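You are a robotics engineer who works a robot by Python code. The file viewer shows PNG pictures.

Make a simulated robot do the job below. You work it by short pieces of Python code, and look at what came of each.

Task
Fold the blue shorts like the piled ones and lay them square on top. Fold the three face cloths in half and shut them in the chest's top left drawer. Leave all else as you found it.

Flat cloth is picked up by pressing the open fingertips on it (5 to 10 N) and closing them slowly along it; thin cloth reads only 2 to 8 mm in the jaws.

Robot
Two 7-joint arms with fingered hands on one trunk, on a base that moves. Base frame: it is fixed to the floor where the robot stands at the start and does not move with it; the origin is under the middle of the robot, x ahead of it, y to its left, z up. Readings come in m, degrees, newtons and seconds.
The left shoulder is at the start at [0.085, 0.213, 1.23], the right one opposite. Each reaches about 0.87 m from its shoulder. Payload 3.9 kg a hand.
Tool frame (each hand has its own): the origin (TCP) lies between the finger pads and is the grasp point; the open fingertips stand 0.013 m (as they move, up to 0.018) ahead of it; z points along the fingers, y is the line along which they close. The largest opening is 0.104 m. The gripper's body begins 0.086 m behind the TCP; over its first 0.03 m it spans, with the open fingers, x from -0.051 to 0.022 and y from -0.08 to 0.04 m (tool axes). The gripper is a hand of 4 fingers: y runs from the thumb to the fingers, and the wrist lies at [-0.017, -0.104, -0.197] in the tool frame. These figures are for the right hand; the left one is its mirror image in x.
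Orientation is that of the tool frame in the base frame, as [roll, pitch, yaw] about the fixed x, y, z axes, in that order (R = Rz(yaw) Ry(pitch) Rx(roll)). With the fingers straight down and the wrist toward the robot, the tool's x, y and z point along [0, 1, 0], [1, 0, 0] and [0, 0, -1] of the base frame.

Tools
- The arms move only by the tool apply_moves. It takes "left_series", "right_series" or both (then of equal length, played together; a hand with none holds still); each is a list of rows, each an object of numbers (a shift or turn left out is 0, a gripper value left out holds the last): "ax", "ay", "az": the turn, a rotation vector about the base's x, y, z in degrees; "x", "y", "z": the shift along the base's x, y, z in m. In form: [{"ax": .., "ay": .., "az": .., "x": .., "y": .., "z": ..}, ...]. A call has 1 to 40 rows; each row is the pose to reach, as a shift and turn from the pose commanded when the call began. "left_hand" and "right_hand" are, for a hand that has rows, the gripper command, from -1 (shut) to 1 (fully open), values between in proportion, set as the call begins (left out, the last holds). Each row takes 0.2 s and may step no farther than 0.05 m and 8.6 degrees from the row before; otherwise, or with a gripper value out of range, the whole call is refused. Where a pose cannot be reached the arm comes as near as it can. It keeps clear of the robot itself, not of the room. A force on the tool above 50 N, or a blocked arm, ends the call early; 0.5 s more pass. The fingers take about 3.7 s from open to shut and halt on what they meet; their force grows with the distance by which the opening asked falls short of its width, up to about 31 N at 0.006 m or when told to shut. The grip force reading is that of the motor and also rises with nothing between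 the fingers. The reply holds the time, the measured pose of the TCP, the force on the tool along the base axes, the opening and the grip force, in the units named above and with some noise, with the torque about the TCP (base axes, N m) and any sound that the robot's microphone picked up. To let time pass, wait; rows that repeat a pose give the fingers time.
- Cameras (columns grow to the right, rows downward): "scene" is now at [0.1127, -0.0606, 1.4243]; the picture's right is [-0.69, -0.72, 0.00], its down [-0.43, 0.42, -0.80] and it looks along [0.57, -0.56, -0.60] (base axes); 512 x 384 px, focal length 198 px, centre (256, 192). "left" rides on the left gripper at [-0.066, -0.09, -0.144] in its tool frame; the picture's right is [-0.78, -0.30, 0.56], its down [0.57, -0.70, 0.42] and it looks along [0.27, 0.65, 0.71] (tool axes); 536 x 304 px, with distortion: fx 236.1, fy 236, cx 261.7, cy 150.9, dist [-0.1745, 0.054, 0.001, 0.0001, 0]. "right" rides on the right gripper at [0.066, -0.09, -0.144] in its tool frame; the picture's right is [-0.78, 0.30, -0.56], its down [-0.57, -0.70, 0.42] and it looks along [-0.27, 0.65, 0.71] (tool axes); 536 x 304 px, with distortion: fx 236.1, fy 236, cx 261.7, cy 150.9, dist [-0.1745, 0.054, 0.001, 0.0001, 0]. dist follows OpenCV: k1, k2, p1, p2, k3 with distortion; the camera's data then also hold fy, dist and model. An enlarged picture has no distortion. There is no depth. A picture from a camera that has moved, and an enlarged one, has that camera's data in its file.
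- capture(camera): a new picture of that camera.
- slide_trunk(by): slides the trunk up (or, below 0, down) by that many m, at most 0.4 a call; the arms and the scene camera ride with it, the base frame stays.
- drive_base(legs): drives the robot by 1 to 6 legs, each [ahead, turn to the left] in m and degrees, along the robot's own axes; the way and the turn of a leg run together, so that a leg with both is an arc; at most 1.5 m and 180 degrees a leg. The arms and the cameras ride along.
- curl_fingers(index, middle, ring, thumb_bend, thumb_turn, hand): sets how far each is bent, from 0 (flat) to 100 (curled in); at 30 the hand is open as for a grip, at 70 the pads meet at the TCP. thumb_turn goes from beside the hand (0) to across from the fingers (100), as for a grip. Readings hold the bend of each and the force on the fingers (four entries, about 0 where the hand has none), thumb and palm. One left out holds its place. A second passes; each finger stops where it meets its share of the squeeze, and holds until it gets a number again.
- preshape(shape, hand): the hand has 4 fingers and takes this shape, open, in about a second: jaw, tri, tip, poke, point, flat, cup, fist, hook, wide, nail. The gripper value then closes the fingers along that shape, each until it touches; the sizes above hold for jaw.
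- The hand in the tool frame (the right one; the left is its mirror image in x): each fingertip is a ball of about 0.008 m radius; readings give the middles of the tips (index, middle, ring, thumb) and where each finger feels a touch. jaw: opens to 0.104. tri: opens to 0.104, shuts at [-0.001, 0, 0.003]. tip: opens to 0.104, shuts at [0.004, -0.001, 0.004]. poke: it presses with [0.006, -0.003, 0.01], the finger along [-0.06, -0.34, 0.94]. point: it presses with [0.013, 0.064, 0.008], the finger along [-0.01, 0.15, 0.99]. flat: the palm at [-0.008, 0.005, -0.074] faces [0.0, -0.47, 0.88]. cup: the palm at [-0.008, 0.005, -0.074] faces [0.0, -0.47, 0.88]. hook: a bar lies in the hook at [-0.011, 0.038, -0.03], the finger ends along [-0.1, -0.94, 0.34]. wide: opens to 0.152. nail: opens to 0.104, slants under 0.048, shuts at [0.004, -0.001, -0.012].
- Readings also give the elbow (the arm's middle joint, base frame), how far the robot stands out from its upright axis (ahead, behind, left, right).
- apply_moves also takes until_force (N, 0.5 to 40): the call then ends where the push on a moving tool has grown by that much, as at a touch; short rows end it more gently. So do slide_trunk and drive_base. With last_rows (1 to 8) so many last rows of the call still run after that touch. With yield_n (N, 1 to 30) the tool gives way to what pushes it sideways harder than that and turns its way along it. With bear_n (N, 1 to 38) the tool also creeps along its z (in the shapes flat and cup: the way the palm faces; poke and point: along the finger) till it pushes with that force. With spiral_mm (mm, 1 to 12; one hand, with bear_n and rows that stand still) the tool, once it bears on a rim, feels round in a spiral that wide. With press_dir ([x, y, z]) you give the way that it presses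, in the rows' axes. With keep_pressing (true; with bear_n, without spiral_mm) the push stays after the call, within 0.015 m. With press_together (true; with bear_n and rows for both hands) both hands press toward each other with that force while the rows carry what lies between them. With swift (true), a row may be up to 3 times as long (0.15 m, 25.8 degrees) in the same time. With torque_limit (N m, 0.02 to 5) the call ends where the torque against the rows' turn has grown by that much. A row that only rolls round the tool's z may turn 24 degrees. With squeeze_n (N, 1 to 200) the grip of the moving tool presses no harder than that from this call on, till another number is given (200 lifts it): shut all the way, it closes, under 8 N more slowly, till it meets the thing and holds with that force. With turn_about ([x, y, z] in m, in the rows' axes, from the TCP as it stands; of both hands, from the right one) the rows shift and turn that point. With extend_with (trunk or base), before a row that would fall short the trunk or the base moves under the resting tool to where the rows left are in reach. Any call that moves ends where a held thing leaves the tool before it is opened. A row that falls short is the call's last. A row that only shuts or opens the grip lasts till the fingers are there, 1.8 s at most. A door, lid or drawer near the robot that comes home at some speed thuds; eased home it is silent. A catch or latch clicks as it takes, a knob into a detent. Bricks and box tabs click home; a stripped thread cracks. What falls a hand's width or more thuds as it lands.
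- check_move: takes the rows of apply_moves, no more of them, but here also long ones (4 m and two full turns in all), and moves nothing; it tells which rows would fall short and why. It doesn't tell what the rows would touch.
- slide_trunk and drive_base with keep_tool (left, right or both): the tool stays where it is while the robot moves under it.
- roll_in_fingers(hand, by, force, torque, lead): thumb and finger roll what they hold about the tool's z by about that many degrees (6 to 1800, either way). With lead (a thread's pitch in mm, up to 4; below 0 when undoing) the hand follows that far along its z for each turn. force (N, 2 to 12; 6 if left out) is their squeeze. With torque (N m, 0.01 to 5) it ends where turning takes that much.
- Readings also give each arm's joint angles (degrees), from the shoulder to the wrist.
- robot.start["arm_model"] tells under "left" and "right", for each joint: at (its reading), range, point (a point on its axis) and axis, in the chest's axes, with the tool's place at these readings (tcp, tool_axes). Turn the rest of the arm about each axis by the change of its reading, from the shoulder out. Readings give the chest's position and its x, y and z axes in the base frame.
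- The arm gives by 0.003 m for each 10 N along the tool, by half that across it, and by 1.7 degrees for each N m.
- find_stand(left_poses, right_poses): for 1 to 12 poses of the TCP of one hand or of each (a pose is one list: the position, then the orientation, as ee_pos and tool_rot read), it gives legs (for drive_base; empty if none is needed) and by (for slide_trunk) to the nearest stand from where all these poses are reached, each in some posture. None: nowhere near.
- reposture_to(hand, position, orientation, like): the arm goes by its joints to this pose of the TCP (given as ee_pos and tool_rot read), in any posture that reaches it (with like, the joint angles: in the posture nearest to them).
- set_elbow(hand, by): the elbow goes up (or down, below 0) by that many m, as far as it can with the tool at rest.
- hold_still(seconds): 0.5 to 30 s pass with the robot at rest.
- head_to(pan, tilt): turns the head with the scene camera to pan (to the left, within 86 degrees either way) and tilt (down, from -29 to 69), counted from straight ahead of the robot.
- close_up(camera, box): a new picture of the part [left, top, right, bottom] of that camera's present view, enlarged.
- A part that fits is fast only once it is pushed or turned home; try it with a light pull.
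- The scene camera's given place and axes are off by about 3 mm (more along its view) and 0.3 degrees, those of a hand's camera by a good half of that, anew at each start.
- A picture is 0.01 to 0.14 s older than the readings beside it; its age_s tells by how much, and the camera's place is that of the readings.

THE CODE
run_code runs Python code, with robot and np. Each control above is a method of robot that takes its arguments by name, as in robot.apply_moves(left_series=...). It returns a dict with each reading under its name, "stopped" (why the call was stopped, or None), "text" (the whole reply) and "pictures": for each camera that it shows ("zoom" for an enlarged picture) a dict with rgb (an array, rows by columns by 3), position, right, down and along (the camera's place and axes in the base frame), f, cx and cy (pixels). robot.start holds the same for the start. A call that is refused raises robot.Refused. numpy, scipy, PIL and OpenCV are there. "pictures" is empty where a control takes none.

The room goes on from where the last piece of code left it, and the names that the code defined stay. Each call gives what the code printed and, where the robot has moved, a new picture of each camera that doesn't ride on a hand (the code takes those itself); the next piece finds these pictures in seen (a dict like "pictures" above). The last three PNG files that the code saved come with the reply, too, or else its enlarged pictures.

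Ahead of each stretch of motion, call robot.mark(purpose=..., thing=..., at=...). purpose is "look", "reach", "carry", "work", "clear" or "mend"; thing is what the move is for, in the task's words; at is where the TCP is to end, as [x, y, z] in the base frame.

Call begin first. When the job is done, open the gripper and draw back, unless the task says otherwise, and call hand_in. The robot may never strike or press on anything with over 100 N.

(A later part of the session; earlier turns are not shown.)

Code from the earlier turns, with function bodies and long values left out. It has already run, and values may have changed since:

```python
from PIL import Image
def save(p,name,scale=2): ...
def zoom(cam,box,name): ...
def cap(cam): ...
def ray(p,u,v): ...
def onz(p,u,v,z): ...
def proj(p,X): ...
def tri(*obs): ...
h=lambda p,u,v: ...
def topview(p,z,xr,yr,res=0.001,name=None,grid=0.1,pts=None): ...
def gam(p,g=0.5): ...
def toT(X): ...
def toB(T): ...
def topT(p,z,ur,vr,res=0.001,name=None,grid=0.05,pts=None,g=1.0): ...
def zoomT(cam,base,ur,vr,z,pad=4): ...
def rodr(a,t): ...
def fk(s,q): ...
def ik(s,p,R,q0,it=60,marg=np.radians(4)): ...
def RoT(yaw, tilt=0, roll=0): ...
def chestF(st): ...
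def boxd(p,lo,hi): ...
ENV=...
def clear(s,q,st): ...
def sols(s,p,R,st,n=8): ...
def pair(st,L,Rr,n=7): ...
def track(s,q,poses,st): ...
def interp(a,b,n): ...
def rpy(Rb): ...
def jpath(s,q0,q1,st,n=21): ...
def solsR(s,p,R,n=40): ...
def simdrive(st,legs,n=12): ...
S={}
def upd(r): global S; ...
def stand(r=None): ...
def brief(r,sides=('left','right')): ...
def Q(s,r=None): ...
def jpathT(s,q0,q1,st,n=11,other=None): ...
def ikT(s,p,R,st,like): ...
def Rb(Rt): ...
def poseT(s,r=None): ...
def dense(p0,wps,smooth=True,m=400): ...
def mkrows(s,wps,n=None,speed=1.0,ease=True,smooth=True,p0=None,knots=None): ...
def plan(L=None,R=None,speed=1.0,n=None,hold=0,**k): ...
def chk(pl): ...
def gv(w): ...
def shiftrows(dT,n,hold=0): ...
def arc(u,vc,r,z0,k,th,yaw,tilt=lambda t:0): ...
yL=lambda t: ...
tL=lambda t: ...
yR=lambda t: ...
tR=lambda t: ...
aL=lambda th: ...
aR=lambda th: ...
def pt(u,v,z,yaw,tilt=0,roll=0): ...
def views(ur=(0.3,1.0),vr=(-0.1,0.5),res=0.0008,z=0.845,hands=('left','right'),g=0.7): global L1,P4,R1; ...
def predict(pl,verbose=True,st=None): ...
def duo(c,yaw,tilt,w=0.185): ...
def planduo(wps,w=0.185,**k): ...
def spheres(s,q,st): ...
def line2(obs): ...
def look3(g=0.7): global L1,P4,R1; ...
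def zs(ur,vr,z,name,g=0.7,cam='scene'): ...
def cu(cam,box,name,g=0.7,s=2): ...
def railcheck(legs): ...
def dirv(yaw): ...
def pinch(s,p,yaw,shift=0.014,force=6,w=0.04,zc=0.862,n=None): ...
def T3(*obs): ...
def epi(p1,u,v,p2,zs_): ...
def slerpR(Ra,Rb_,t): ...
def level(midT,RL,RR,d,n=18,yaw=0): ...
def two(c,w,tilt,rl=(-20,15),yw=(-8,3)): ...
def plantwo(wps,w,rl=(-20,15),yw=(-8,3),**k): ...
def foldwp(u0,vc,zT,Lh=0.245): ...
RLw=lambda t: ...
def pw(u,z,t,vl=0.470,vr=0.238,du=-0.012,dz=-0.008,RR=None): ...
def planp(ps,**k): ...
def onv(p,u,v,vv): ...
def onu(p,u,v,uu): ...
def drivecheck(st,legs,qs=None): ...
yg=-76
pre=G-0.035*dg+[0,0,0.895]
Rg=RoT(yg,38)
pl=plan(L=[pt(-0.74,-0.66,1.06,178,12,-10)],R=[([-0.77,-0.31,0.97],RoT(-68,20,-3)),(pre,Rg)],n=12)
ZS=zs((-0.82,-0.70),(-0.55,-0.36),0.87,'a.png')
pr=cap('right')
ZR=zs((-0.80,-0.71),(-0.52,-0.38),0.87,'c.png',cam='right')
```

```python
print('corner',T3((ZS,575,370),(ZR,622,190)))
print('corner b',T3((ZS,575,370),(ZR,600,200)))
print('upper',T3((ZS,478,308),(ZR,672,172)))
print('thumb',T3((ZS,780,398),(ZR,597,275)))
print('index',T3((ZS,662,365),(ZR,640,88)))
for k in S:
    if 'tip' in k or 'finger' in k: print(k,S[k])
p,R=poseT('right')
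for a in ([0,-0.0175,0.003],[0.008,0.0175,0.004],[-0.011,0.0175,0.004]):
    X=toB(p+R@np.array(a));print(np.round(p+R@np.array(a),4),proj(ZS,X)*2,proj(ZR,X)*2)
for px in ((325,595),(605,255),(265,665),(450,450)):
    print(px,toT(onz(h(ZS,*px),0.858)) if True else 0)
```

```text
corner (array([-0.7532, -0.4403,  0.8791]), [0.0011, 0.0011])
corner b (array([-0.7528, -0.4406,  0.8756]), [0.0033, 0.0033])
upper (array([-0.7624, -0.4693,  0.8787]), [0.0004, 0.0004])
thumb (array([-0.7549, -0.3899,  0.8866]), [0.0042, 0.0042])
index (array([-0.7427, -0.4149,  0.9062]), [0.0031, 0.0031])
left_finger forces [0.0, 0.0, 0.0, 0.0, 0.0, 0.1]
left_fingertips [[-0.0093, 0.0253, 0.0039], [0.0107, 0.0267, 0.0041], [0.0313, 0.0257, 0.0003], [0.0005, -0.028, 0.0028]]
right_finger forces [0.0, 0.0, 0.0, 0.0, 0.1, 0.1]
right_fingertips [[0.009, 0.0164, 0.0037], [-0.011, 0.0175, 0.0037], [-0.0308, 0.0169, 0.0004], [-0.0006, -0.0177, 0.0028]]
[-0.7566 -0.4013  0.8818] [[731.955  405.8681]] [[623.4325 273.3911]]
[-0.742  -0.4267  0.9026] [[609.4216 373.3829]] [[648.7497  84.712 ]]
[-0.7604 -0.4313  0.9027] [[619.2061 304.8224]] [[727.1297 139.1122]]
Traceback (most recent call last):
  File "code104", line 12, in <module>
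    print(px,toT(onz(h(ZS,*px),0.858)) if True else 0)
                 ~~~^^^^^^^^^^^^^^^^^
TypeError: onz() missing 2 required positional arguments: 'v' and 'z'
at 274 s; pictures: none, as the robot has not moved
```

```python
X,e=T3((ZS,318,594),(ZR,362,12));print(X,e)
for px in ((318,594),(605,255),(265,665),(450,445),(535,345),(500,122)):
    print(px,np.round(toT(onz(*h(ZS,*px),X[2])),4))
```

```text
[-0.6844 -0.4772  0.8609] [0.003, 0.003]
(318, 594) [-0.6875 -0.4788  0.8609]
(605, 255) [-0.8004 -0.4506  0.8609]
(265, 665) [-0.6669 -0.4825  0.8609]
(450, 445) [-0.735  -0.4657  0.8609]
(535, 345) [-0.7689 -0.4572  0.8609]
(500, 122) [-0.8306 -0.4921  0.8609]
at 274 s; pictures: none, as the robot has not moved
```

```python
pl=plan(R=[([-0.7475,-0.436,0.886],Rg),([-0.7450,-0.447,0.876],Rg),([-0.7445,-0.449,0.864],Rg)],n=9,ease=False)
if chk(pl):
    upd(robot.apply_moves(**pl,until_force=2.0));brief(S,('right',));print(S['right_finger forces'])
ZS=zs((-0.82,-0.70),(-0.55,-0.36),0.87,'a.png')
ZR=zs((-0.79,-0.71),(-0.52,-0.42),0.87,'c.png',cam='right')
```

```text
9 rows: every row is in reach
t 276.3 stopped stopped in row 9 (right hand): the force on the tool changed by as much as was asked; the commanded pose now lies on the row's line, as far along as the tool got stand [ -0.261  -0.255 185.785   0.069]
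right T [-0.7445 -0.4474  0.8762] rot [142.0, 0.2, -0.3] F [-1.4, 1.2, 1.8] open 0.0176 grip 0.0 q [35.6, 14.6, -40.8, 72.5, 106.2, -57.8, -80.3] elb [-0.55 -0.03  1.05]
["right joints allow a turn about the tool's z of: [30.0, -110.0]", "stopped in row 9 (right hand): the force on the tool changed by as much as was asked; the commanded pose now lies on the row's line, as far along as the tool got"]
[0.1, 0.1, 0.0, 0.1, 0.5, 0.0]
at 276 s; pictures: scene, a.png, c.png
```

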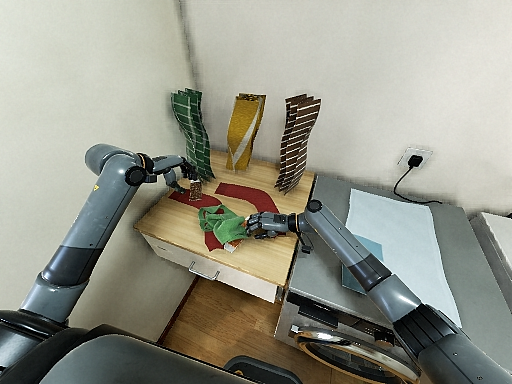

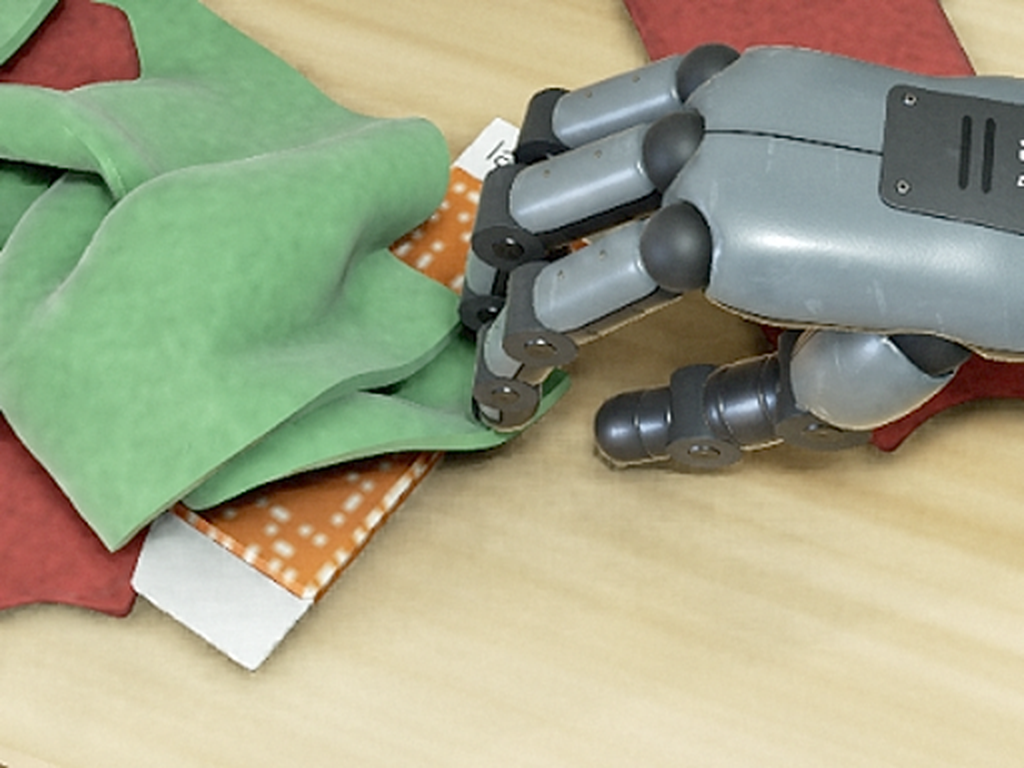

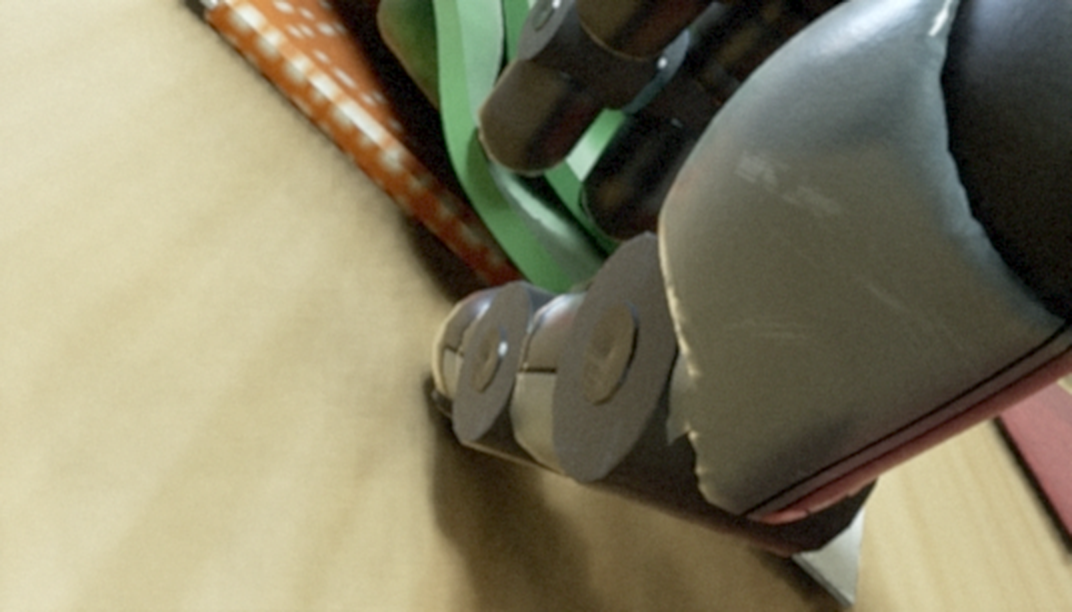

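```python
d=dirv(-86)
rows=shiftrows(d*0.016+np.array([0,0,0.002]),3)
upd(robot.apply_moves(right_series=rows));brief(S,('right',));print(S['right_finger forces'])
upd(robot.apply_moves(right_series=shiftrows(d*0.005+np.array([0,0,0.0]),3,4),right_hand=-1));brief(S,('right',));print(S['right_finger forces'])
ZS=zs((-0.82,-0.70),(-0.55,-0.36),0.87,'a.png')
ZR=zs((-0.79,-0.71),(-0.53,-0.43),0.87,'c.png',cam='right')
```

```text
t 277.4 stopped None stand [ -0.261  -0.255 185.79    0.069]
right T [-0.7431 -0.4647  0.8778] rot [142.0, 0.2, -0.3] F [-1.0, 1.3, 1.7] open 0.0182 grip 0.0 q [36.8, 12.5, -41.3, 70.8, 105.3, -56.9, -79.9] elb [-0.56 -0.04  1.05]
["right joints allow a turn about the tool's z of: [30.0, -60.0]"]
[0.0, 0.0, 0.0, 0.1, 0.0, 0.0]
t 279.1 stopped None stand [ -0.261  -0.255 185.79    0.069]
right T [-0.7428 -0.4692  0.8779] rot [142.0, 0.2, -0.3] F [-1.4, 1.6, 1.5] open 0.0 grip 30.8 q [37.1, 11.8, -41.4, 70.2, 105.1, -56.6, -79.9] elb [-0.56 -0.04  1.05]
["right joints allow a turn about the tool's z of: [30.0, -50.0]"]
[0.0, 0.0, 0.0, 0.0, 0.0, 0.0]
at 279 s; pictures: scene, a.png, c.png
```

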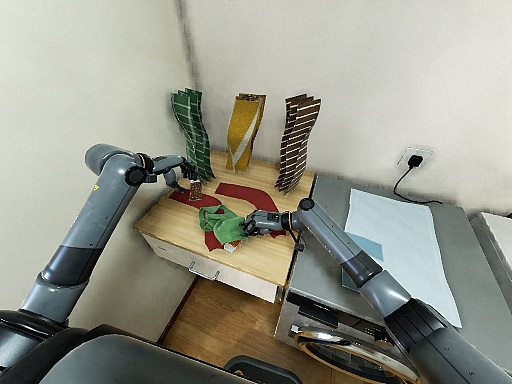

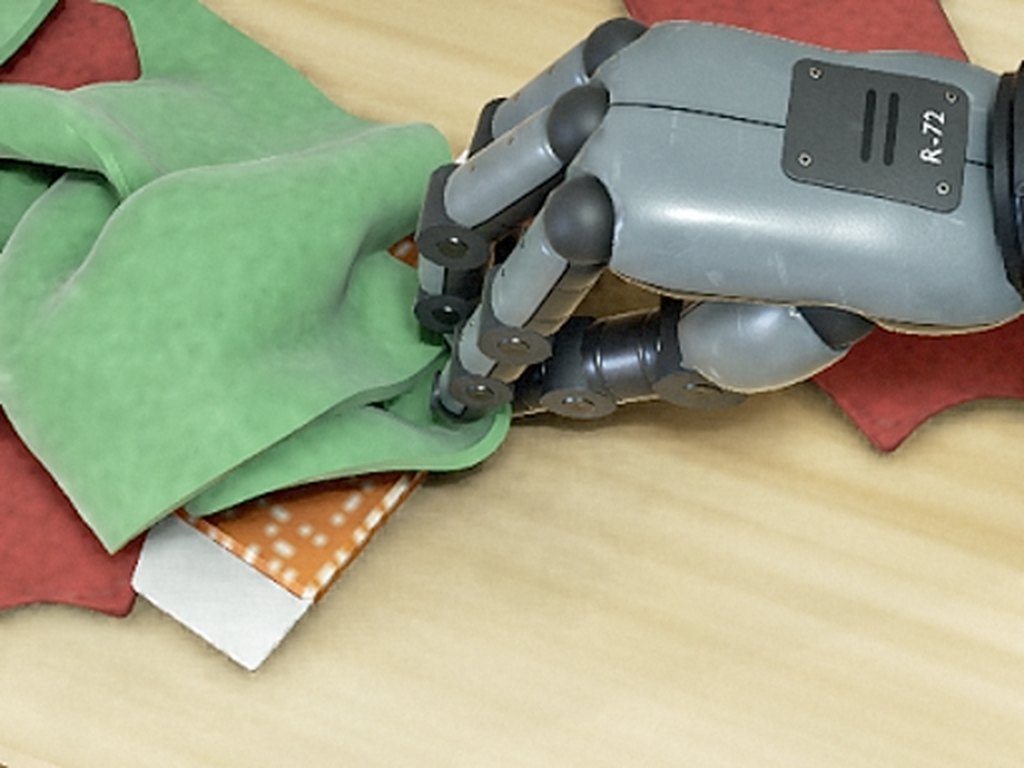

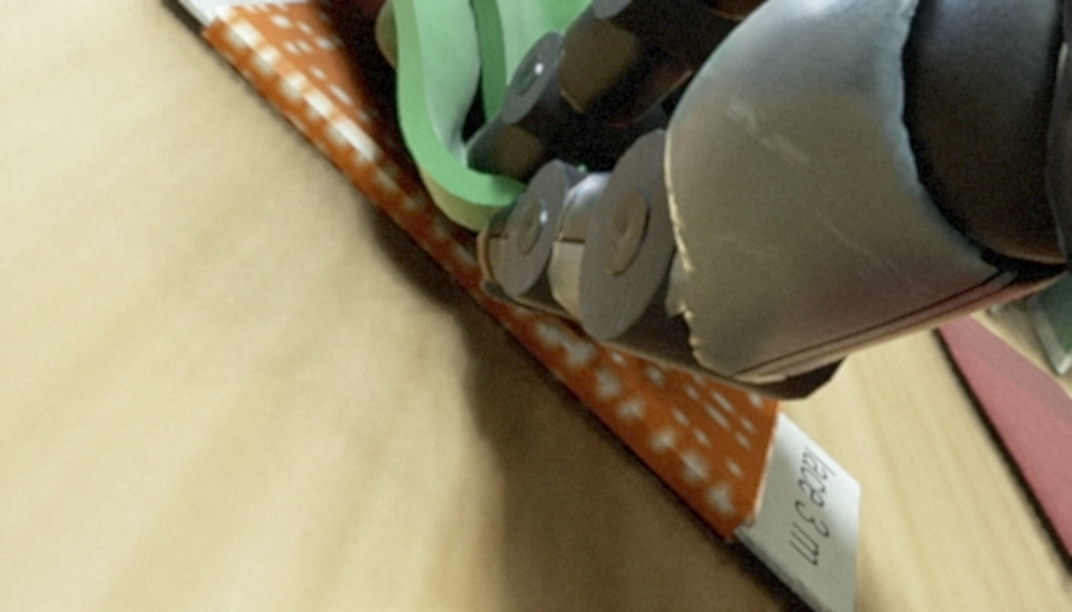

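```python
robot.mark(purpose='carry',thing='green face cloth',at=[float(x) for x in toB([-0.74,-0.485,1.01])])
pl=plan(R=[([-0.743,-0.470,0.92],Rg),([-0.742,-0.485,1.01],Rg)],speed=0.5)
predict(pl)
if chk(pl):
    upd(robot.apply_moves(**pl));brief(S)
ZS=zs((-0.90,-0.62),(-0.72,-0.34),0.92,'a.png')
L1=cap('left');Image.fromarray(gam(L1,0.7)).resize((1072,608),Image.LANCZOS).save('l.png')
```

```text
right end q [ 43.  19. -42.  89. 101. -54. -57.] elb [-0.58 -0.02  1.08] err 0.0 {'chest': 0.811, 'back': 1.365, 'left': 0.964, 'table': 0.772, 'rear': 0.038, 'rwall': 0.403, 'rwall2': 1.088, 'towels': 0.1, 'fuse': 0.944, 'rail': 0.88, 'body': 0.103}
7 rows: every row is in reach
t 280.9 stopped None stand [ -0.261  -0.255 185.79    0.069]
left T [-0.7403 -0.6593  1.0601] rot [167.9, 9.9, -108.7] F [-0.5, 0.3, 0.2] open 0.0368 grip 0.0 q [-4.7, 42.2, 16.3, 128.1, 54.5, -73.2, 10.8] elb [-0.29 -0.68  1.06]
right T [-0.7421 -0.4851  1.0099] rot [142.4, -0.3, -0.5] F [-1.3, 1.3, 1.2] open 0.0 grip 31.1 q [43.4, 18.6, -41.8, 88.8, 101.0, -53.5, -56.6] elb [-0.59 -0.02  1.08]
["right joints allow a turn about the tool's z of: [110.0, -140.0]"]
at 281 s; pictures: scene, a.png, l.png
```

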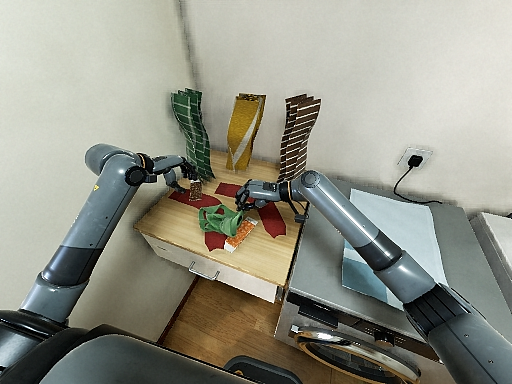

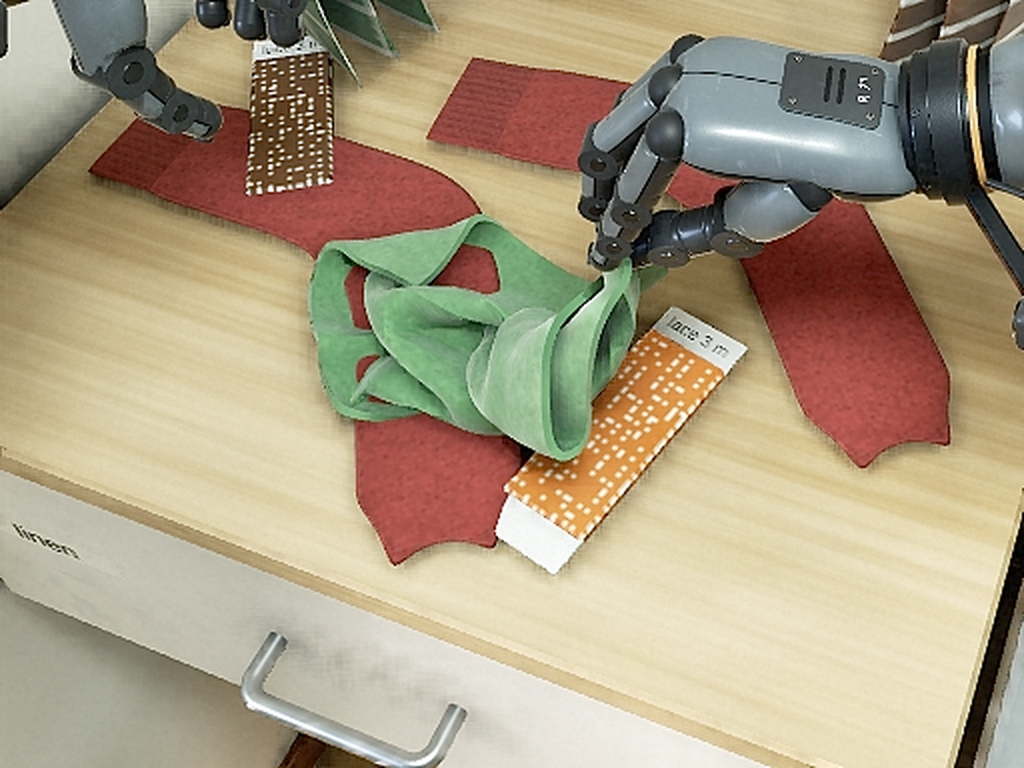

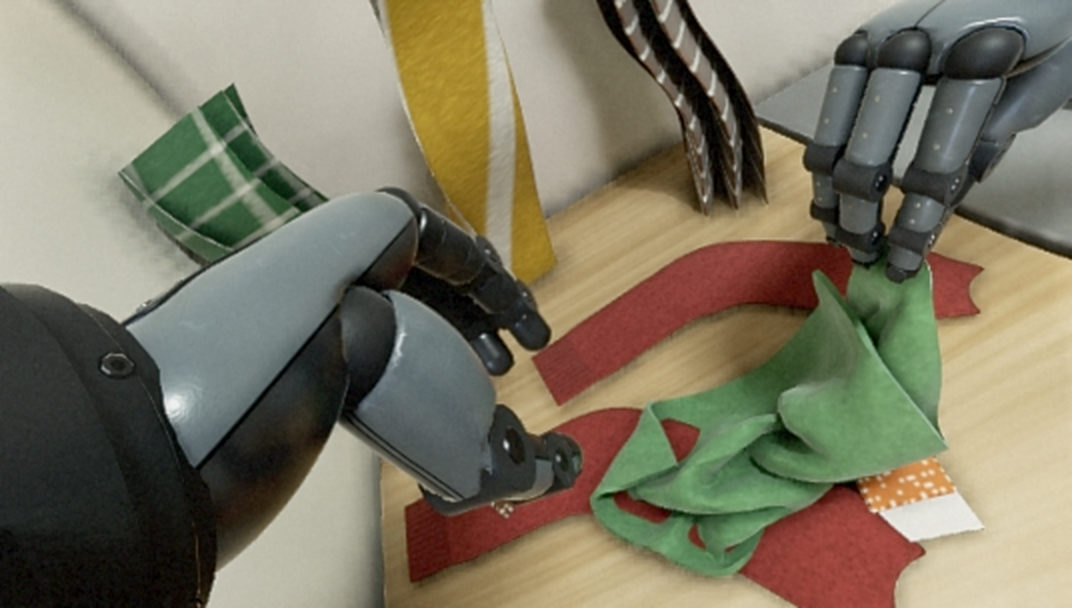

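```python
pL,RL_=poseT('left')
print(np.round(RL_,2))
pl=plan(R=[([-0.742,-0.52,1.09],Rg),([-0.742,-0.545,1.17],RoT(-84,38))],L=[([-0.735,-0.70,1.08],RL_)],speed=0.6)
predict(pl)
if chk(pl):
    upd(robot.apply_moves(**pl));brief(S)
ZS=zs((-0.95,-0.62),(-0.76,-0.34),0.95,'a.png')
L1=cap('left');Image.fromarray(gam(L1,0.7)).resize((1072,608),Image.LANCZOS).save('l.png')
```

```text
[[-0.07 -0.98 -0.2 ]
 [-0.98  0.04  0.18]
 [-0.17  0.21 -0.96]]
left end q [ -4.  45.  23. 124.  61. -76.   6.] elb [-0.3  -0.7   1.07] err 0.0 {'chest': 0.738, 'back': 1.293, 'left': 1.429, 'table': 0.833, 'rear': 0.208, 'rwall': 0.111, 'rwall2': 0.679, 'towels': 0.163, 'fuse': 1.354, 'rail': 1.347, 'body': 0.205}
right end q [ 59.  18. -43.  97.  86. -45. -24.] elb [-0.63 -0.05  1.15] err 0.0 {'chest': 0.813, 'back': 1.367, 'left': 0.968, 'table': 0.775, 'rear': 0.17, 'rwall': 0.345, 'rwall2': 1.089, 'towels': 0.095, 'fuse': 0.946, 'rail': 0.883, 'body': 0.138}
8 rows: every row is in reach
t 283.8 stopped None stand [ -0.261  -0.255 185.79    0.07 ]
left T [-0.7351 -0.7     1.08  ] rot [168.0, 9.8, -108.7] F [-0.2, 0.7, 0.3] open 0.0368 grip 0.0 q [-3.7, 44.8, 22.6, 124.0, 61.3, -75.5, 6.4] elb [-0.3  -0.7   1.07]
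right T [-0.7416 -0.5454  1.1701] rot [141.5, 0.2, -8.4] F [-1.5, 1.2, 1.1] open 0.0 grip 31.4 q [58.4, 18.3, -43.1, 97.2, 86.4, -44.7, -24.2] elb [-0.63 -0.05  1.14]
["left joints allow a turn about the tool's z of: [190.0, -80.0]", "right joints allow a turn about the tool's z of: [120.0, -150.0]"]
at 285 s; pictures: scene, a.png, l.png
```

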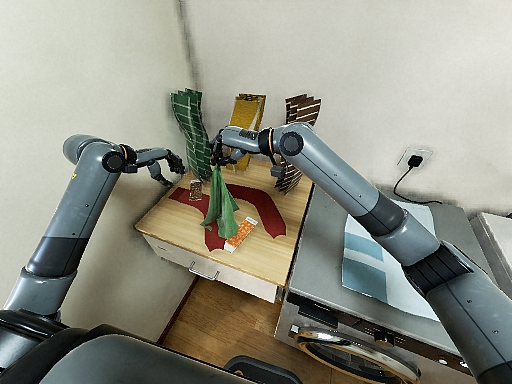

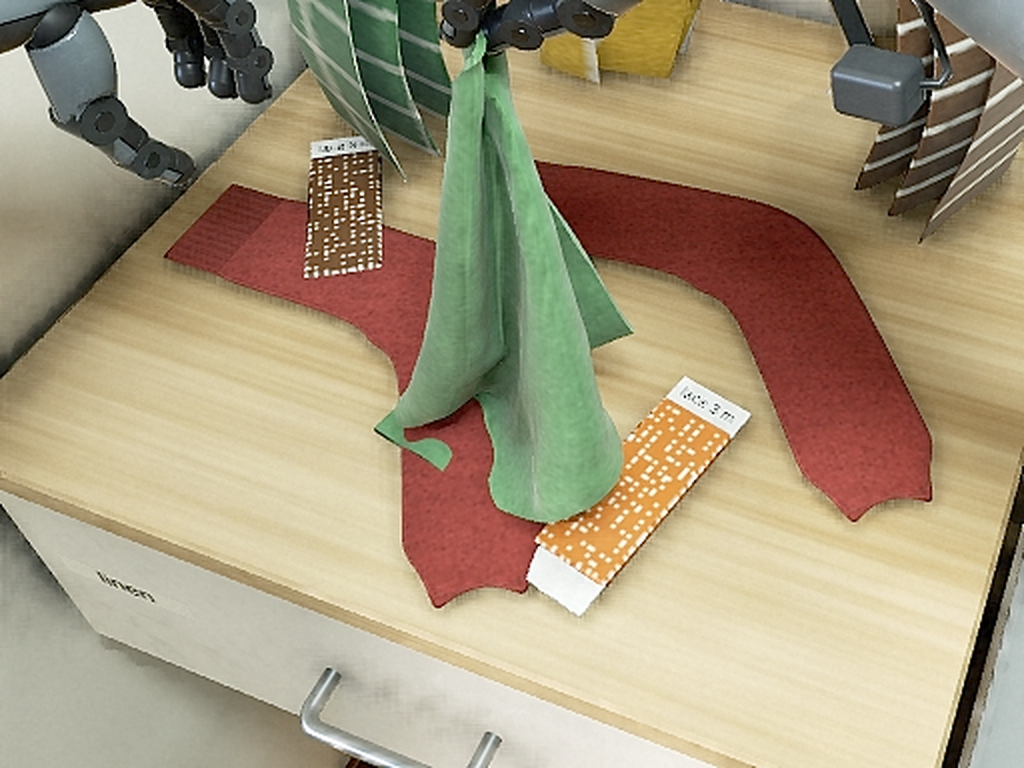

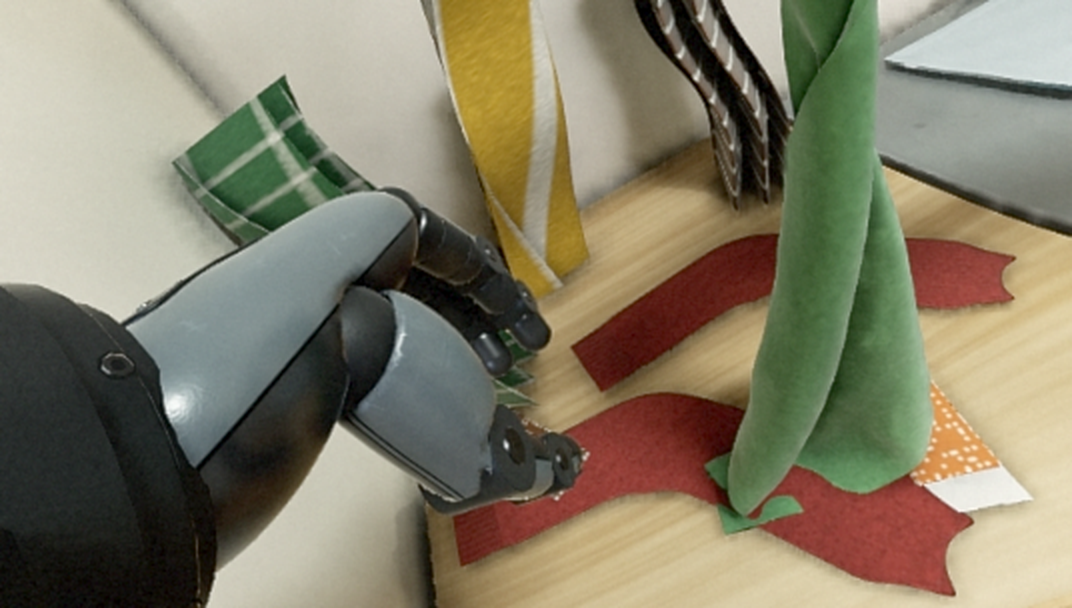

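```python
st=stand();hd=st[2]
def rf(x,y,z,st=None):
    st=st or stand();a=np.radians(st[2]);return [st[0]+x*np.cos(a)-y*np.sin(a),st[1]+x*np.sin(a)+y*np.cos(a),z]
pL,RL_=poseT('left')
Rw=[([-0.742,-0.545,1.27],RoT(-100,36)),([-0.775,-0.40,1.305],RoT(-138,34)),(rf(0.56,-0.08,1.30),RoT(hd,32))]
Lw=[(pL+[0.002,0.003,0.002],RL_),([-0.72,-0.63,1.085],RoT(hd+3,5,-35)),(rf(0.51,0.19,1.08),RoT(hd+15,0,-65))]
pl=plan(R=Rw,L=Lw,n=17,knots=[0.3,0.66,1.0])
res=predict(pl);chk(pl)
qs={s:res[s][-1][0] for s in res}
from scipy.optimize import least_squares
goal=np.array([0.106,0.368,4])
for a0 in (-90,-100,-110,-126):
    def f(x):
        e=simdrive(st,[[0,a0],[x[0],x[1]],[x[2],x[3]]])[-1];return [(e[0]-goal[0])*100,(e[1]-goal[1])*100,e[2]-goal[2],(x[1])*0.02,(x[2]-0.25)*2]
    x=least_squares(f,[0.45,0,0.3,-80]).x
    legs=[[0,a0],[round(x[0],3),round(x[1],1)],[round(x[2],3),round(x[3],1)]]
    print(legs,drivecheck(st,legs,qs))
```

```text
left end q [ -9.  15.   8. 136.  53. -64.  47.] elb [-0.28 -0.56  0.99] err 0.0 {'chest': 0.725, 'back': 1.28, 'left': 1.429, 'table': 0.763, 'rear': 0.19, 'rwall': 0.111, 'rwall2': 0.679, 'towels': 0.163, 'fuse': 1.353, 'rail': 1.347, 'body': 0.083}
right end q [  57.   43.  -35.  132.   18. -101.   62.] elb [-0.62  0.07  1.19] err 0.0 {'chest': 0.816, 'back': 1.37, 'left': 0.872, 'table': 0.779, 'rear': 0.234, 'rwall': 0.345, 'rwall2': 1.089, 'towels': 0.17, 'fuse': 0.945, 'rail': 0.787, 'body': 0.156}
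17 rows: every row is in reach
[[0, -90], [np.float64(0.344), np.float64(-20.5)], [np.float64(0.471), np.float64(-71.2)]] (array([0.105, 0.368, 4.09 , 0.07 ]), {'chest': 0.046, 'back': 0.342, 'left': 0.161, 'table': 0.198, 'rear': 0.08, 'rwall': 0.281, 'rwall2': 0.748, 'towels': 0.09, 'fuse': 0.128, 'rail': 0.083, 'base': 0.089})
[[0, -100], [np.float64(0.408), np.float64(-14.1)], [np.float64(0.386), np.float64(-67.7)]] (array([0.106, 0.367, 3.99 , 0.07 ]), {'chest': 0.045, 'back': 0.341, 'left': 0.156, 'table': 0.197, 'rear': 0.081, 'rwall': 0.286, 'rwall2': 0.752, 'towels': 0.088, 'fuse': 0.125, 'rail': 0.081, 'base': 0.089})
[[0, -110], [np.float64(0.473), np.float64(-5.9)], [np.float64(0.301), np.float64(-65.9)]] (array([0.106, 0.368, 3.99 , 0.07 ]), {'chest': 0.046, 'back': 0.341, 'left': 0.143, 'table': 0.197, 'rear': 0.081, 'rwall': 0.292, 'rwall2': 0.733, 'towels': 0.092, 'fuse': 0.12, 'rail': 0.069, 'base': 0.089})
[[0, -126], [np.float64(0.577), np.float64(11.4)], [np.float64(0.171), np.float64(-67.2)]] (array([0.106, 0.368, 3.99 , 0.07 ]), {'chest': 0.046, 'back': 0.341, 'left': 0.103, 'table': 0.197, 'rear': 0.081, 'rwall': 0.301, 'rwall2': 0.672, 'towels': 0.092, 'fuse': 0.072, 'rail': 0.033, 'base': 0.087})
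at 285 s; pictures: scene
```

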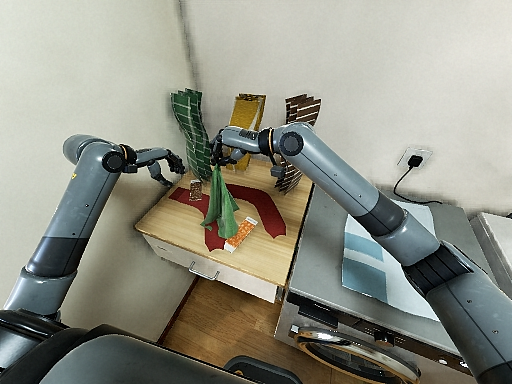

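```python
Rw=[([-0.742,-0.545,1.27],RoT(-100,36)),([-0.785,-0.41,1.30],RoT(-138,34)),(rf(0.59,-0.05,1.295),RoT(hd+5,34))]
Lw=[(pL+[0.002,0.003,0.002],RL_),([-0.725,-0.64,1.085],RoT(hd+3,5,-35)),(rf(0.53,0.22,1.08),RoT(hd+15,0,-65))]
pl=plan(R=Rw,L=Lw,n=17,knots=[0.3,0.66,1.0])
res=predict(pl)
qs={s:res[s][-1][0] for s in res}
goal=np.array([0.106,0.39,4]);a0=-95
def f(x):
    e=simdrive(st,[[0,a0],[x[0],x[1]],[x[2],x[3]]])[-1];return [(e[0]-goal[0])*100,(e[1]-goal[1])*100,e[2]-goal[2],(x[1])*0.02,(x[2]-0.25)*2]
x=least_squares(f,[0.45,0,0.3,-80]).x
legs=[[0,a0],[round(float(x[0]),3),round(float(x[1]),1)],[round(float(x[2]),3),round(float(x[3]),1)]]
print(legs,drivecheck(st,legs,qs))
robot.mark(purpose='carry',thing='green face cloth',at=[float(x) for x in toB(Rw[-1][0])])
if chk(pl):
    upd(robot.apply_moves(**pl));brief(S)
ZS=zs((-0.95,-0.62),(-0.85,-0.30),0.86,'a.png')
L1=cap('left');Image.fromarray(gam(L1,0.7)).resize((1072,608),Image.LANCZOS).save('l.png')
```

```text
left end q [ -5.  18.  13. 131.  59. -65.  45.] elb [-0.3  -0.58  0.99] err 0.0 {'chest': 0.739, 'back': 1.294, 'left': 1.429, 'table': 0.788, 'rear': 0.19, 'rwall': 0.111, 'rwall2': 0.679, 'towels': 0.146, 'fuse': 1.353, 'rail': 1.347, 'body': 0.097}
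right end q [ 57.  40. -37. 126.  15. -93.  59.] elb [-0.62  0.06  1.18] err 0.0 {'chest': 0.816, 'back': 1.37, 'left': 0.886, 'table': 0.779, 'rear': 0.234, 'rwall': 0.345, 'rwall2': 1.09, 'towels': 0.17, 'fuse': 0.948, 'rail': 0.801, 'body': 0.171}
[[0, -95], [0.402, -17.5], [0.424, -69.3]] (array([0.106, 0.39 , 3.99 , 0.07 ]), {'chest': 0.078, 'back': 0.312, 'left': 0.099, 'table': 0.186, 'rear': 0.079, 'rwall': 0.254, 'rwall2': 0.764, 'towels': 0.06, 'fuse': 0.1, 'rail': 0.028, 'base': 0.089})
17 rows: every row is in reach
t 288.7 stopped None stand [ -0.261  -0.255 185.785   0.069]
left T [-0.766  -0.5262  1.0804] rot [179.7, 65.2, -84.0] F [-0.5, 0.3, -0.1] open 0.0368 grip 0.1 q [-5.5, 18.2, 12.3, 130.9, 58.9, -64.6, 45.3] elb [-0.3  -0.58  0.99]
right T [-0.8536 -0.2637  1.2947] rot [146.1, -0.3, -93.7] F [-0.2, -0.5, 0.3] open 0.0 grip 31.1 q [56.9, 39.3, -36.7, 126.1, 14.7, -92.9, 58.8] elb [-0.62  0.06  1.18]
["left joints allow a turn about the tool's z of: [210.0, -160.0]", "right joints allow a turn about the tool's z of: [30.0, -240.0]"]
at 290 s; pictures: scene, a.png, l.png
```

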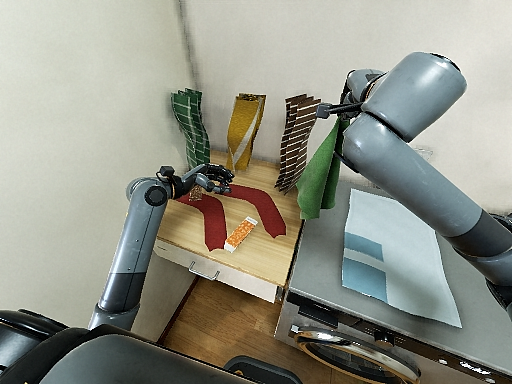

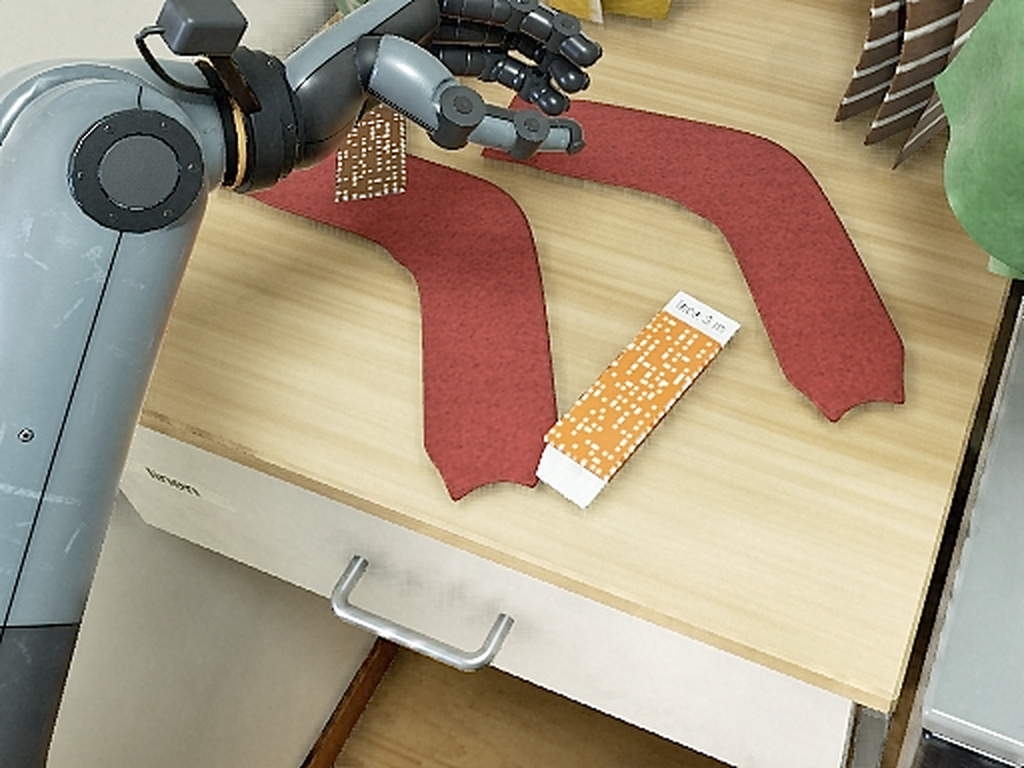

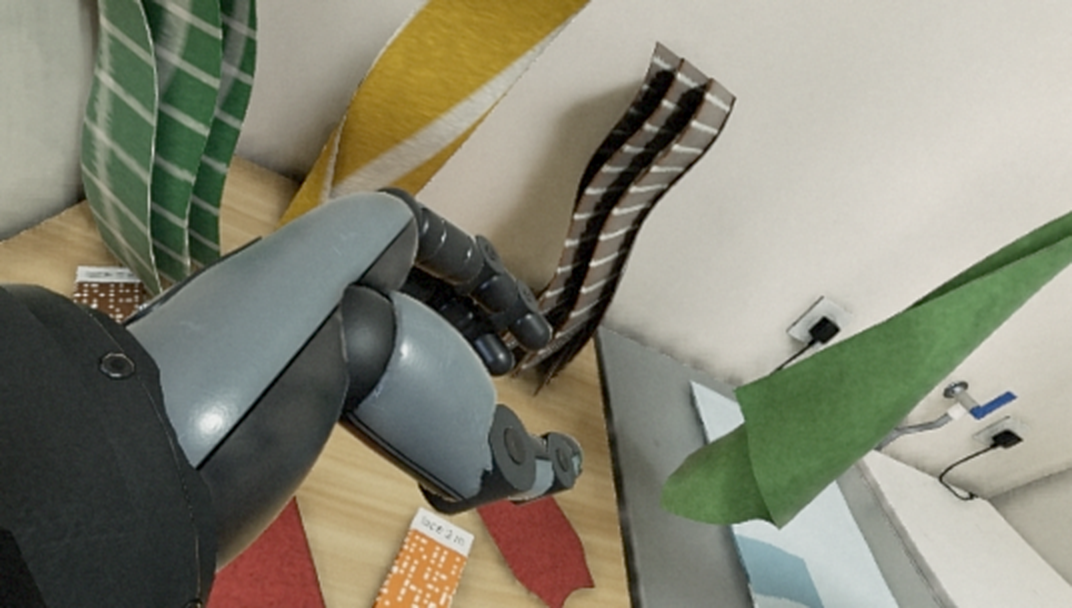

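```python
st=stand()
for goal in ([0.106,0.38,4],[0.106,0.37,4]):
  for a0,l3 in ((-80,0.55),(-95,0.5),(-100,0.4),(-88,0.62)):
    def f(x):
        e=simdrive(st,[[0,a0],[x[0],x[1]],[x[2],x[3]]])[-1];return [(e[0]-goal[0])*100,(e[1]-goal[1])*100,e[2]-goal[2],(x[2]-l3)*2]
    x=least_squares(f,[0.45,0,0.3,-80]).x
    legs=[[0,a0],[round(float(x[0]),3),round(float(x[1]),1)],[round(float(x[2]),3),round(float(x[3]),1)]]
    e,c=drivecheck(st,legs);print(legs,e,{k:c[k] for k in ('chest','left','towels','rail','fuse','base')})
  for l4 in (0.08,0.15):
    def f(x):
        e=simdrive(st,[[0,x[3]],[x[0],0],[x[2],x[1]],[l4,0]])[-1];return [(e[0]-goal[0])*100,(e[1]-goal[1])*100,e[2]-goal[2],(x[2]-0.35)*2]
    x=least_squares(f,[0.45,-80,0.3,-100]).x
    legs=[[0,round(float(x[3]),1)],[round(float(x[0]),3),0],[round(float(x[2]),3),round(float(x[1]),1)],[l4,0]]
    e,c=drivecheck(st,legs);print(legs,e,{k:c[k] for k in ('chest','left','towels','rail','fuse','base')})
print(ENV)
```

```text
[[0, -80], [0.297, -26.2], [0.55, -75.6]] [0.106 0.38  3.985 0.069] {'chest': 0.07, 'left': 0.119, 'towels': 0.058, 'rail': 0.045, 'fuse': 0.107, 'base': 0.089}
[[0, -95], [0.324, -10.1], [0.5, -76.6]] [0.106 0.381 4.085 0.069] {'chest': 0.071, 'left': 0.114, 'towels': 0.06, 'rail': 0.038, 'fuse': 0.105, 'base': 0.089}
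[[0, -100], [0.407, -12.4], [0.4, -69.4]] [0.106 0.38  3.985 0.069] {'chest': 0.07, 'left': 0.109, 'towels': 0.058, 'rail': 0.036, 'fuse': 0.103, 'base': 0.089}
[[0, -88], [0.222, -7.4], [0.62, -86.4]] [0.106 0.38  3.985 0.069] {'chest': 0.07, 'left': 0.118, 'towels': 0.063, 'rail': 0.039, 'fuse': 0.106, 'base': 0.089}
[[0, -103.1], [0.411, 0], [0.35, -78.7], [0.08, 0]] [0.106 0.38  3.985 0.069] {'chest': 0.07, 'left': 0.1, 'towels': 0.057, 'rail': 0.022, 'fuse': 0.102, 'base': 0.089}
[[0, -95.8], [0.392, 0], [0.35, -86.0], [0.15, 0]] [0.106 0.38  3.985 0.069] {'chest': 0.071, 'left': 0.097, 'towels': 0.06, 'rail': 0.021, 'fuse': 0.094, 'base': 0.089}
[[0, -80], [0.287, -26.1], [0.55, -75.7]] [0.106 0.37  3.985 0.069] {'chest': 0.061, 'left': 0.129, 'towels': 0.058, 'rail': 0.055, 'fuse': 0.111, 'base': 0.089}
[[0, -95], [0.314, -10.3], [0.5, -76.5]] [0.106 0.37  3.985 0.069] {'chest': 0.06, 'left': 0.124, 'towels': 0.06, 'rail': 0.049, 'fuse': 0.109, 'base': 0.089}
[[0, -100], [0.398, -12.7], [0.4, -69.1]] [0.106 0.37  3.985 0.069] {'chest': 0.061, 'left': 0.119, 'towels': 0.058, 'rail': 0.046, 'fuse': 0.107, 'base': 0.089}
[[0, -88], [0.212, -7.3], [0.62, -86.5]] [0.106 0.37  3.985 0.069] {'chest': 0.061, 'left': 0.127, 'towels': 0.063, 'rail': 0.049, 'fuse': 0.111, 'base': 0.089}
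[[0, -103.2], [0.401, 0], [0.35, -78.6], [0.08, 0]] [0.106 0.37  3.985 0.069] {'chest': 0.061, 'left': 0.11, 'towels': 0.057, 'rail': 0.032, 'fuse': 0.105, 'base': 0.089}
[[0, -95.8], [0.382, 0], [0.35, -86.0], [0.15, 0]] [0.106 0.37  3.985 0.069] {'chest': 0.061, 'left': 0.107, 'towels': 0.06, 'rail': 0.03, 'fuse': 0.104, 'base': 0.089}
{'chest': ([0.505, -0.95, 0], [1.05, -0.065, 1.235]), 'back': ([1.06, -2, 0], [2, 2, 3]), 'left': ([-2, 1.005, 0], [2, 2, 3]), 'table': ([0.347, -0.05, 0.8], [1.04, 0.98, 0.84]), 'rear': ([-2, -1, 0], [-0.62, 1.0, 0.858]), 'rwall': ([-2, -2, 0], [-0.28, -0.915, 3]), 'rwall2': ([0.42, -2, 0], [2, -0.88, 3]), 'towels': ([-1.3, -0.92, 0], [-0.95, -0.33, 1.15]), 'fuse': ([-0.02, 0.9, 1.29], [0.31, 1.1, 1.56]), 'rail': ([-0.7, 0.92, 1.12], [0.02, 1.1, 1.18])}
at 290 s; pictures: none, as the robot has not moved
```

```python
goal=[0.106,0.375,4];a0=-74;l3=0.57
def f(x):
    e=simdrive(st,[[0,a0],[x[0],x[1]],[x[2],x[3]]])[-1];return [(e[0]-goal[0])*100,(e[1]-goal[1])*100,e[2]-goal[2],(x[2]-l3)*2]
x=least_squares(f,[0.45,0,0.3,-80]).x
legs=[[0,a0],[round(float(x[0]),3),round(float(x[1]),1)],[round(float(x[2]),3),round(float(x[3]),1)]]
e,c=drivecheck(st,legs);print(legs,e,c)
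if min(c.values())>0.045:
    robot.mark(purpose='carry',thing='green face cloth',at=[float(x) for x in toB(rf(0.59,-0.05,1.295,e))])
    r=robot.drive_base(legs=legs);upd(r);brief(S)
    upd(robot.head_to(pan=4,tilt=45))
    look3()
```

```text
[[0, -74], [0.282, -32.1], [0.57, -75.6]] [0.105 0.376 4.085 0.069] {'chest': 0.067, 'back': 0.312, 'left': 0.124, 'table': 0.188, 'rear': 0.075, 'rwall': 0.244, 'rwall2': 0.752, 'towels': 0.059, 'fuse': 0.109, 'rail': 0.052, 'base': 0.089}
Traceback (most recent call last):
  File "code113", line 8, in <module>
    robot.mark(purpose='carry',thing='green face cloth',at=[float(x) for x in toB(rf(0.59,-0.05,1.295,e))])
                                                                                  ~~^^^^^^^^^^^^^^^^^^^^
  File "code110", line 3, in rf
    st=st or stand();a=np.radians(st[2]);return [st[0]+x*np.cos(a)-y*np.sin(a),st[1]+x*np.sin(a)+y*np.cos(a),z]
       ^^^^^^^^^^^^^
ValueError: The truth value of an array with more than one element is ambiguous. Use a.any() or a.all()
at 290 s; pictures: none, as the robot has not moved
```

```python
robot.mark(purpose='carry',thing='green face cloth',at=[float(x) for x in toB(rf(0.59,-0.05,1.295,list(e)))])
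r=robot.drive_base(legs=legs);upd(r);brief(S)
upd(robot.head_to(pan=4,tilt=45))
look3()
```

```text
t 299.1 stopped None stand [0.104 0.374 4.862 0.07 ]
left T [0.6127 0.6371 1.0809] rot [179.8, 65.1, 95.2] F [0.7, -0.4, -0.2] open 0.0368 grip 0.0 q [-5.3, 17.4, 12.6, 130.9, 58.6, -65.3, 44.9] elb [0.15 0.7  0.99]
right T [0.6961 0.3739 1.2953] rot [146.1, -0.3, 85.3] F [0.4, 0.0, 0.3] open 0.0 grip 31.2 q [56.9, 39.2, -36.8, 126.1, 14.6, -93.1, 58.8] elb [0.46 0.06 1.18]
['cut short: leg 3']
at 301 s; pictures: scene, l.png, r.png, a.png
```

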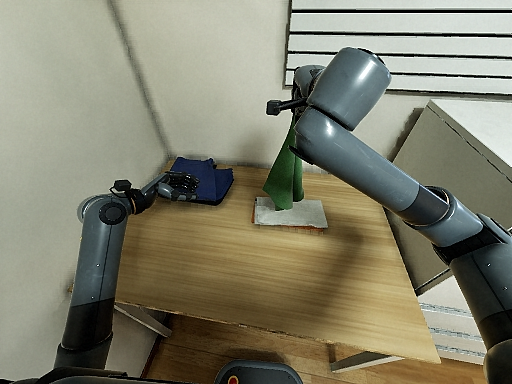

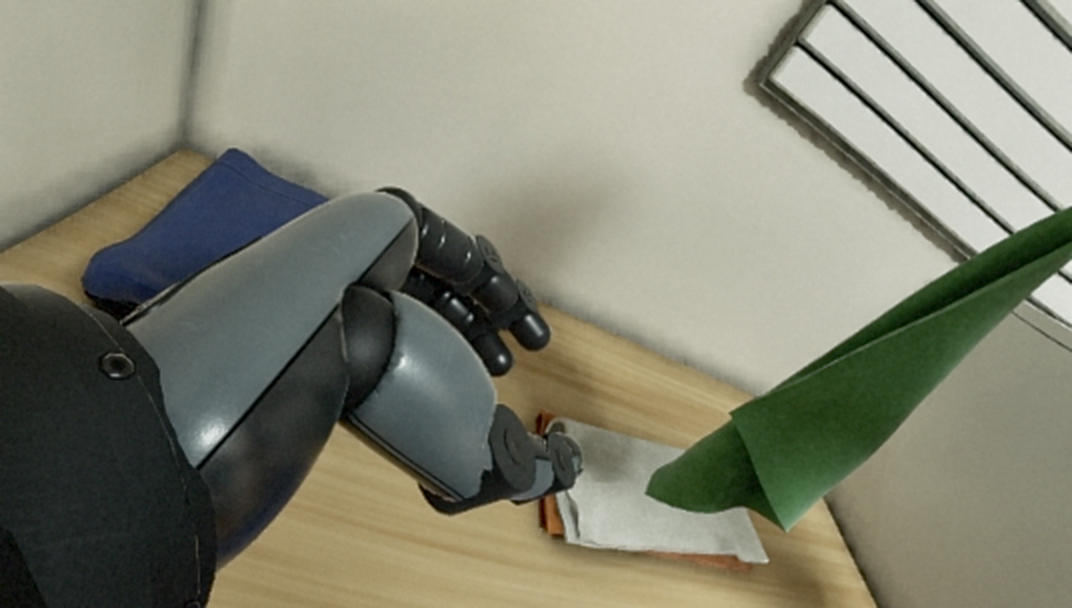

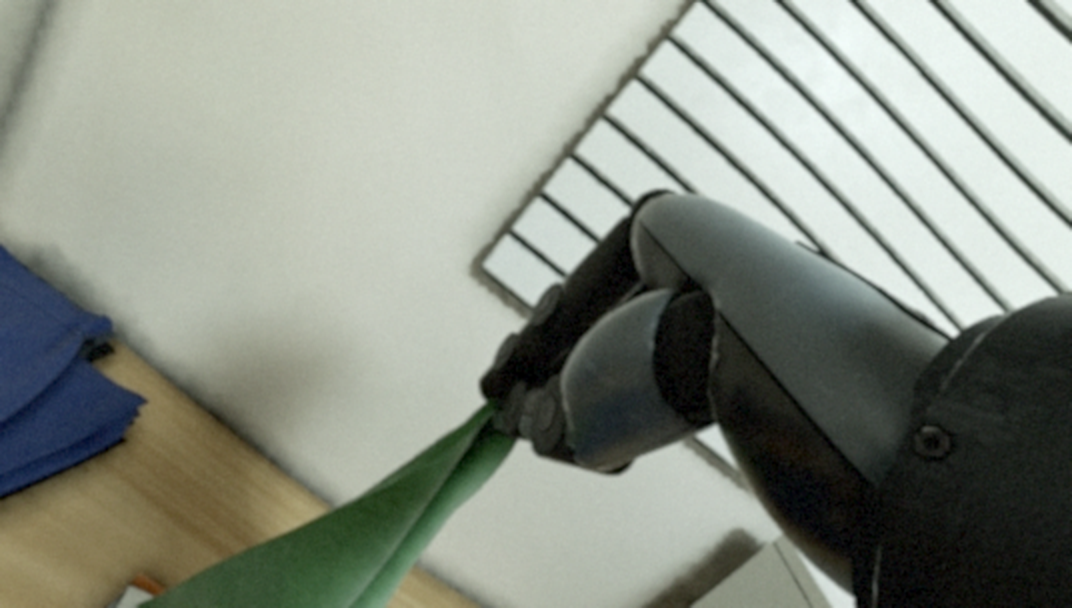

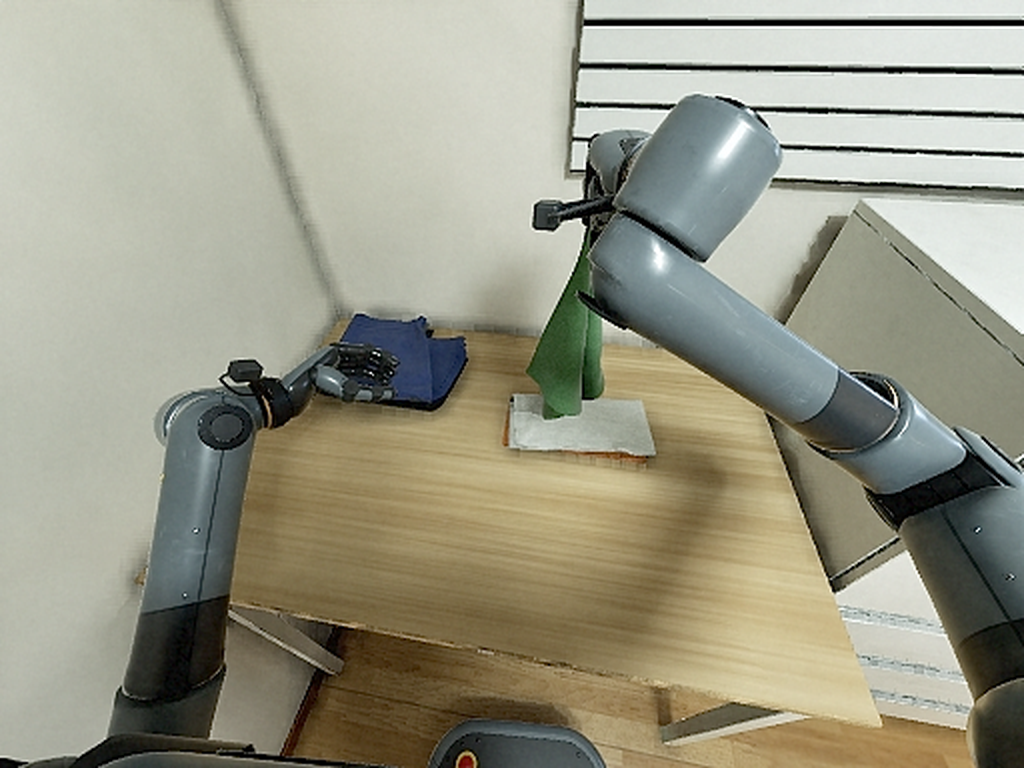

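```python
ZS=cu('scene',[235,110,335,215],'a.png',g=0.55)
ZL=cu('left',[305,100,536,285],'l.png',g=0.55)
ZR=cu('right',[40,170,300,304],'r.png',g=0.55)
```

```text
at 305 s; pictures: a.png, l.png, r.png
```

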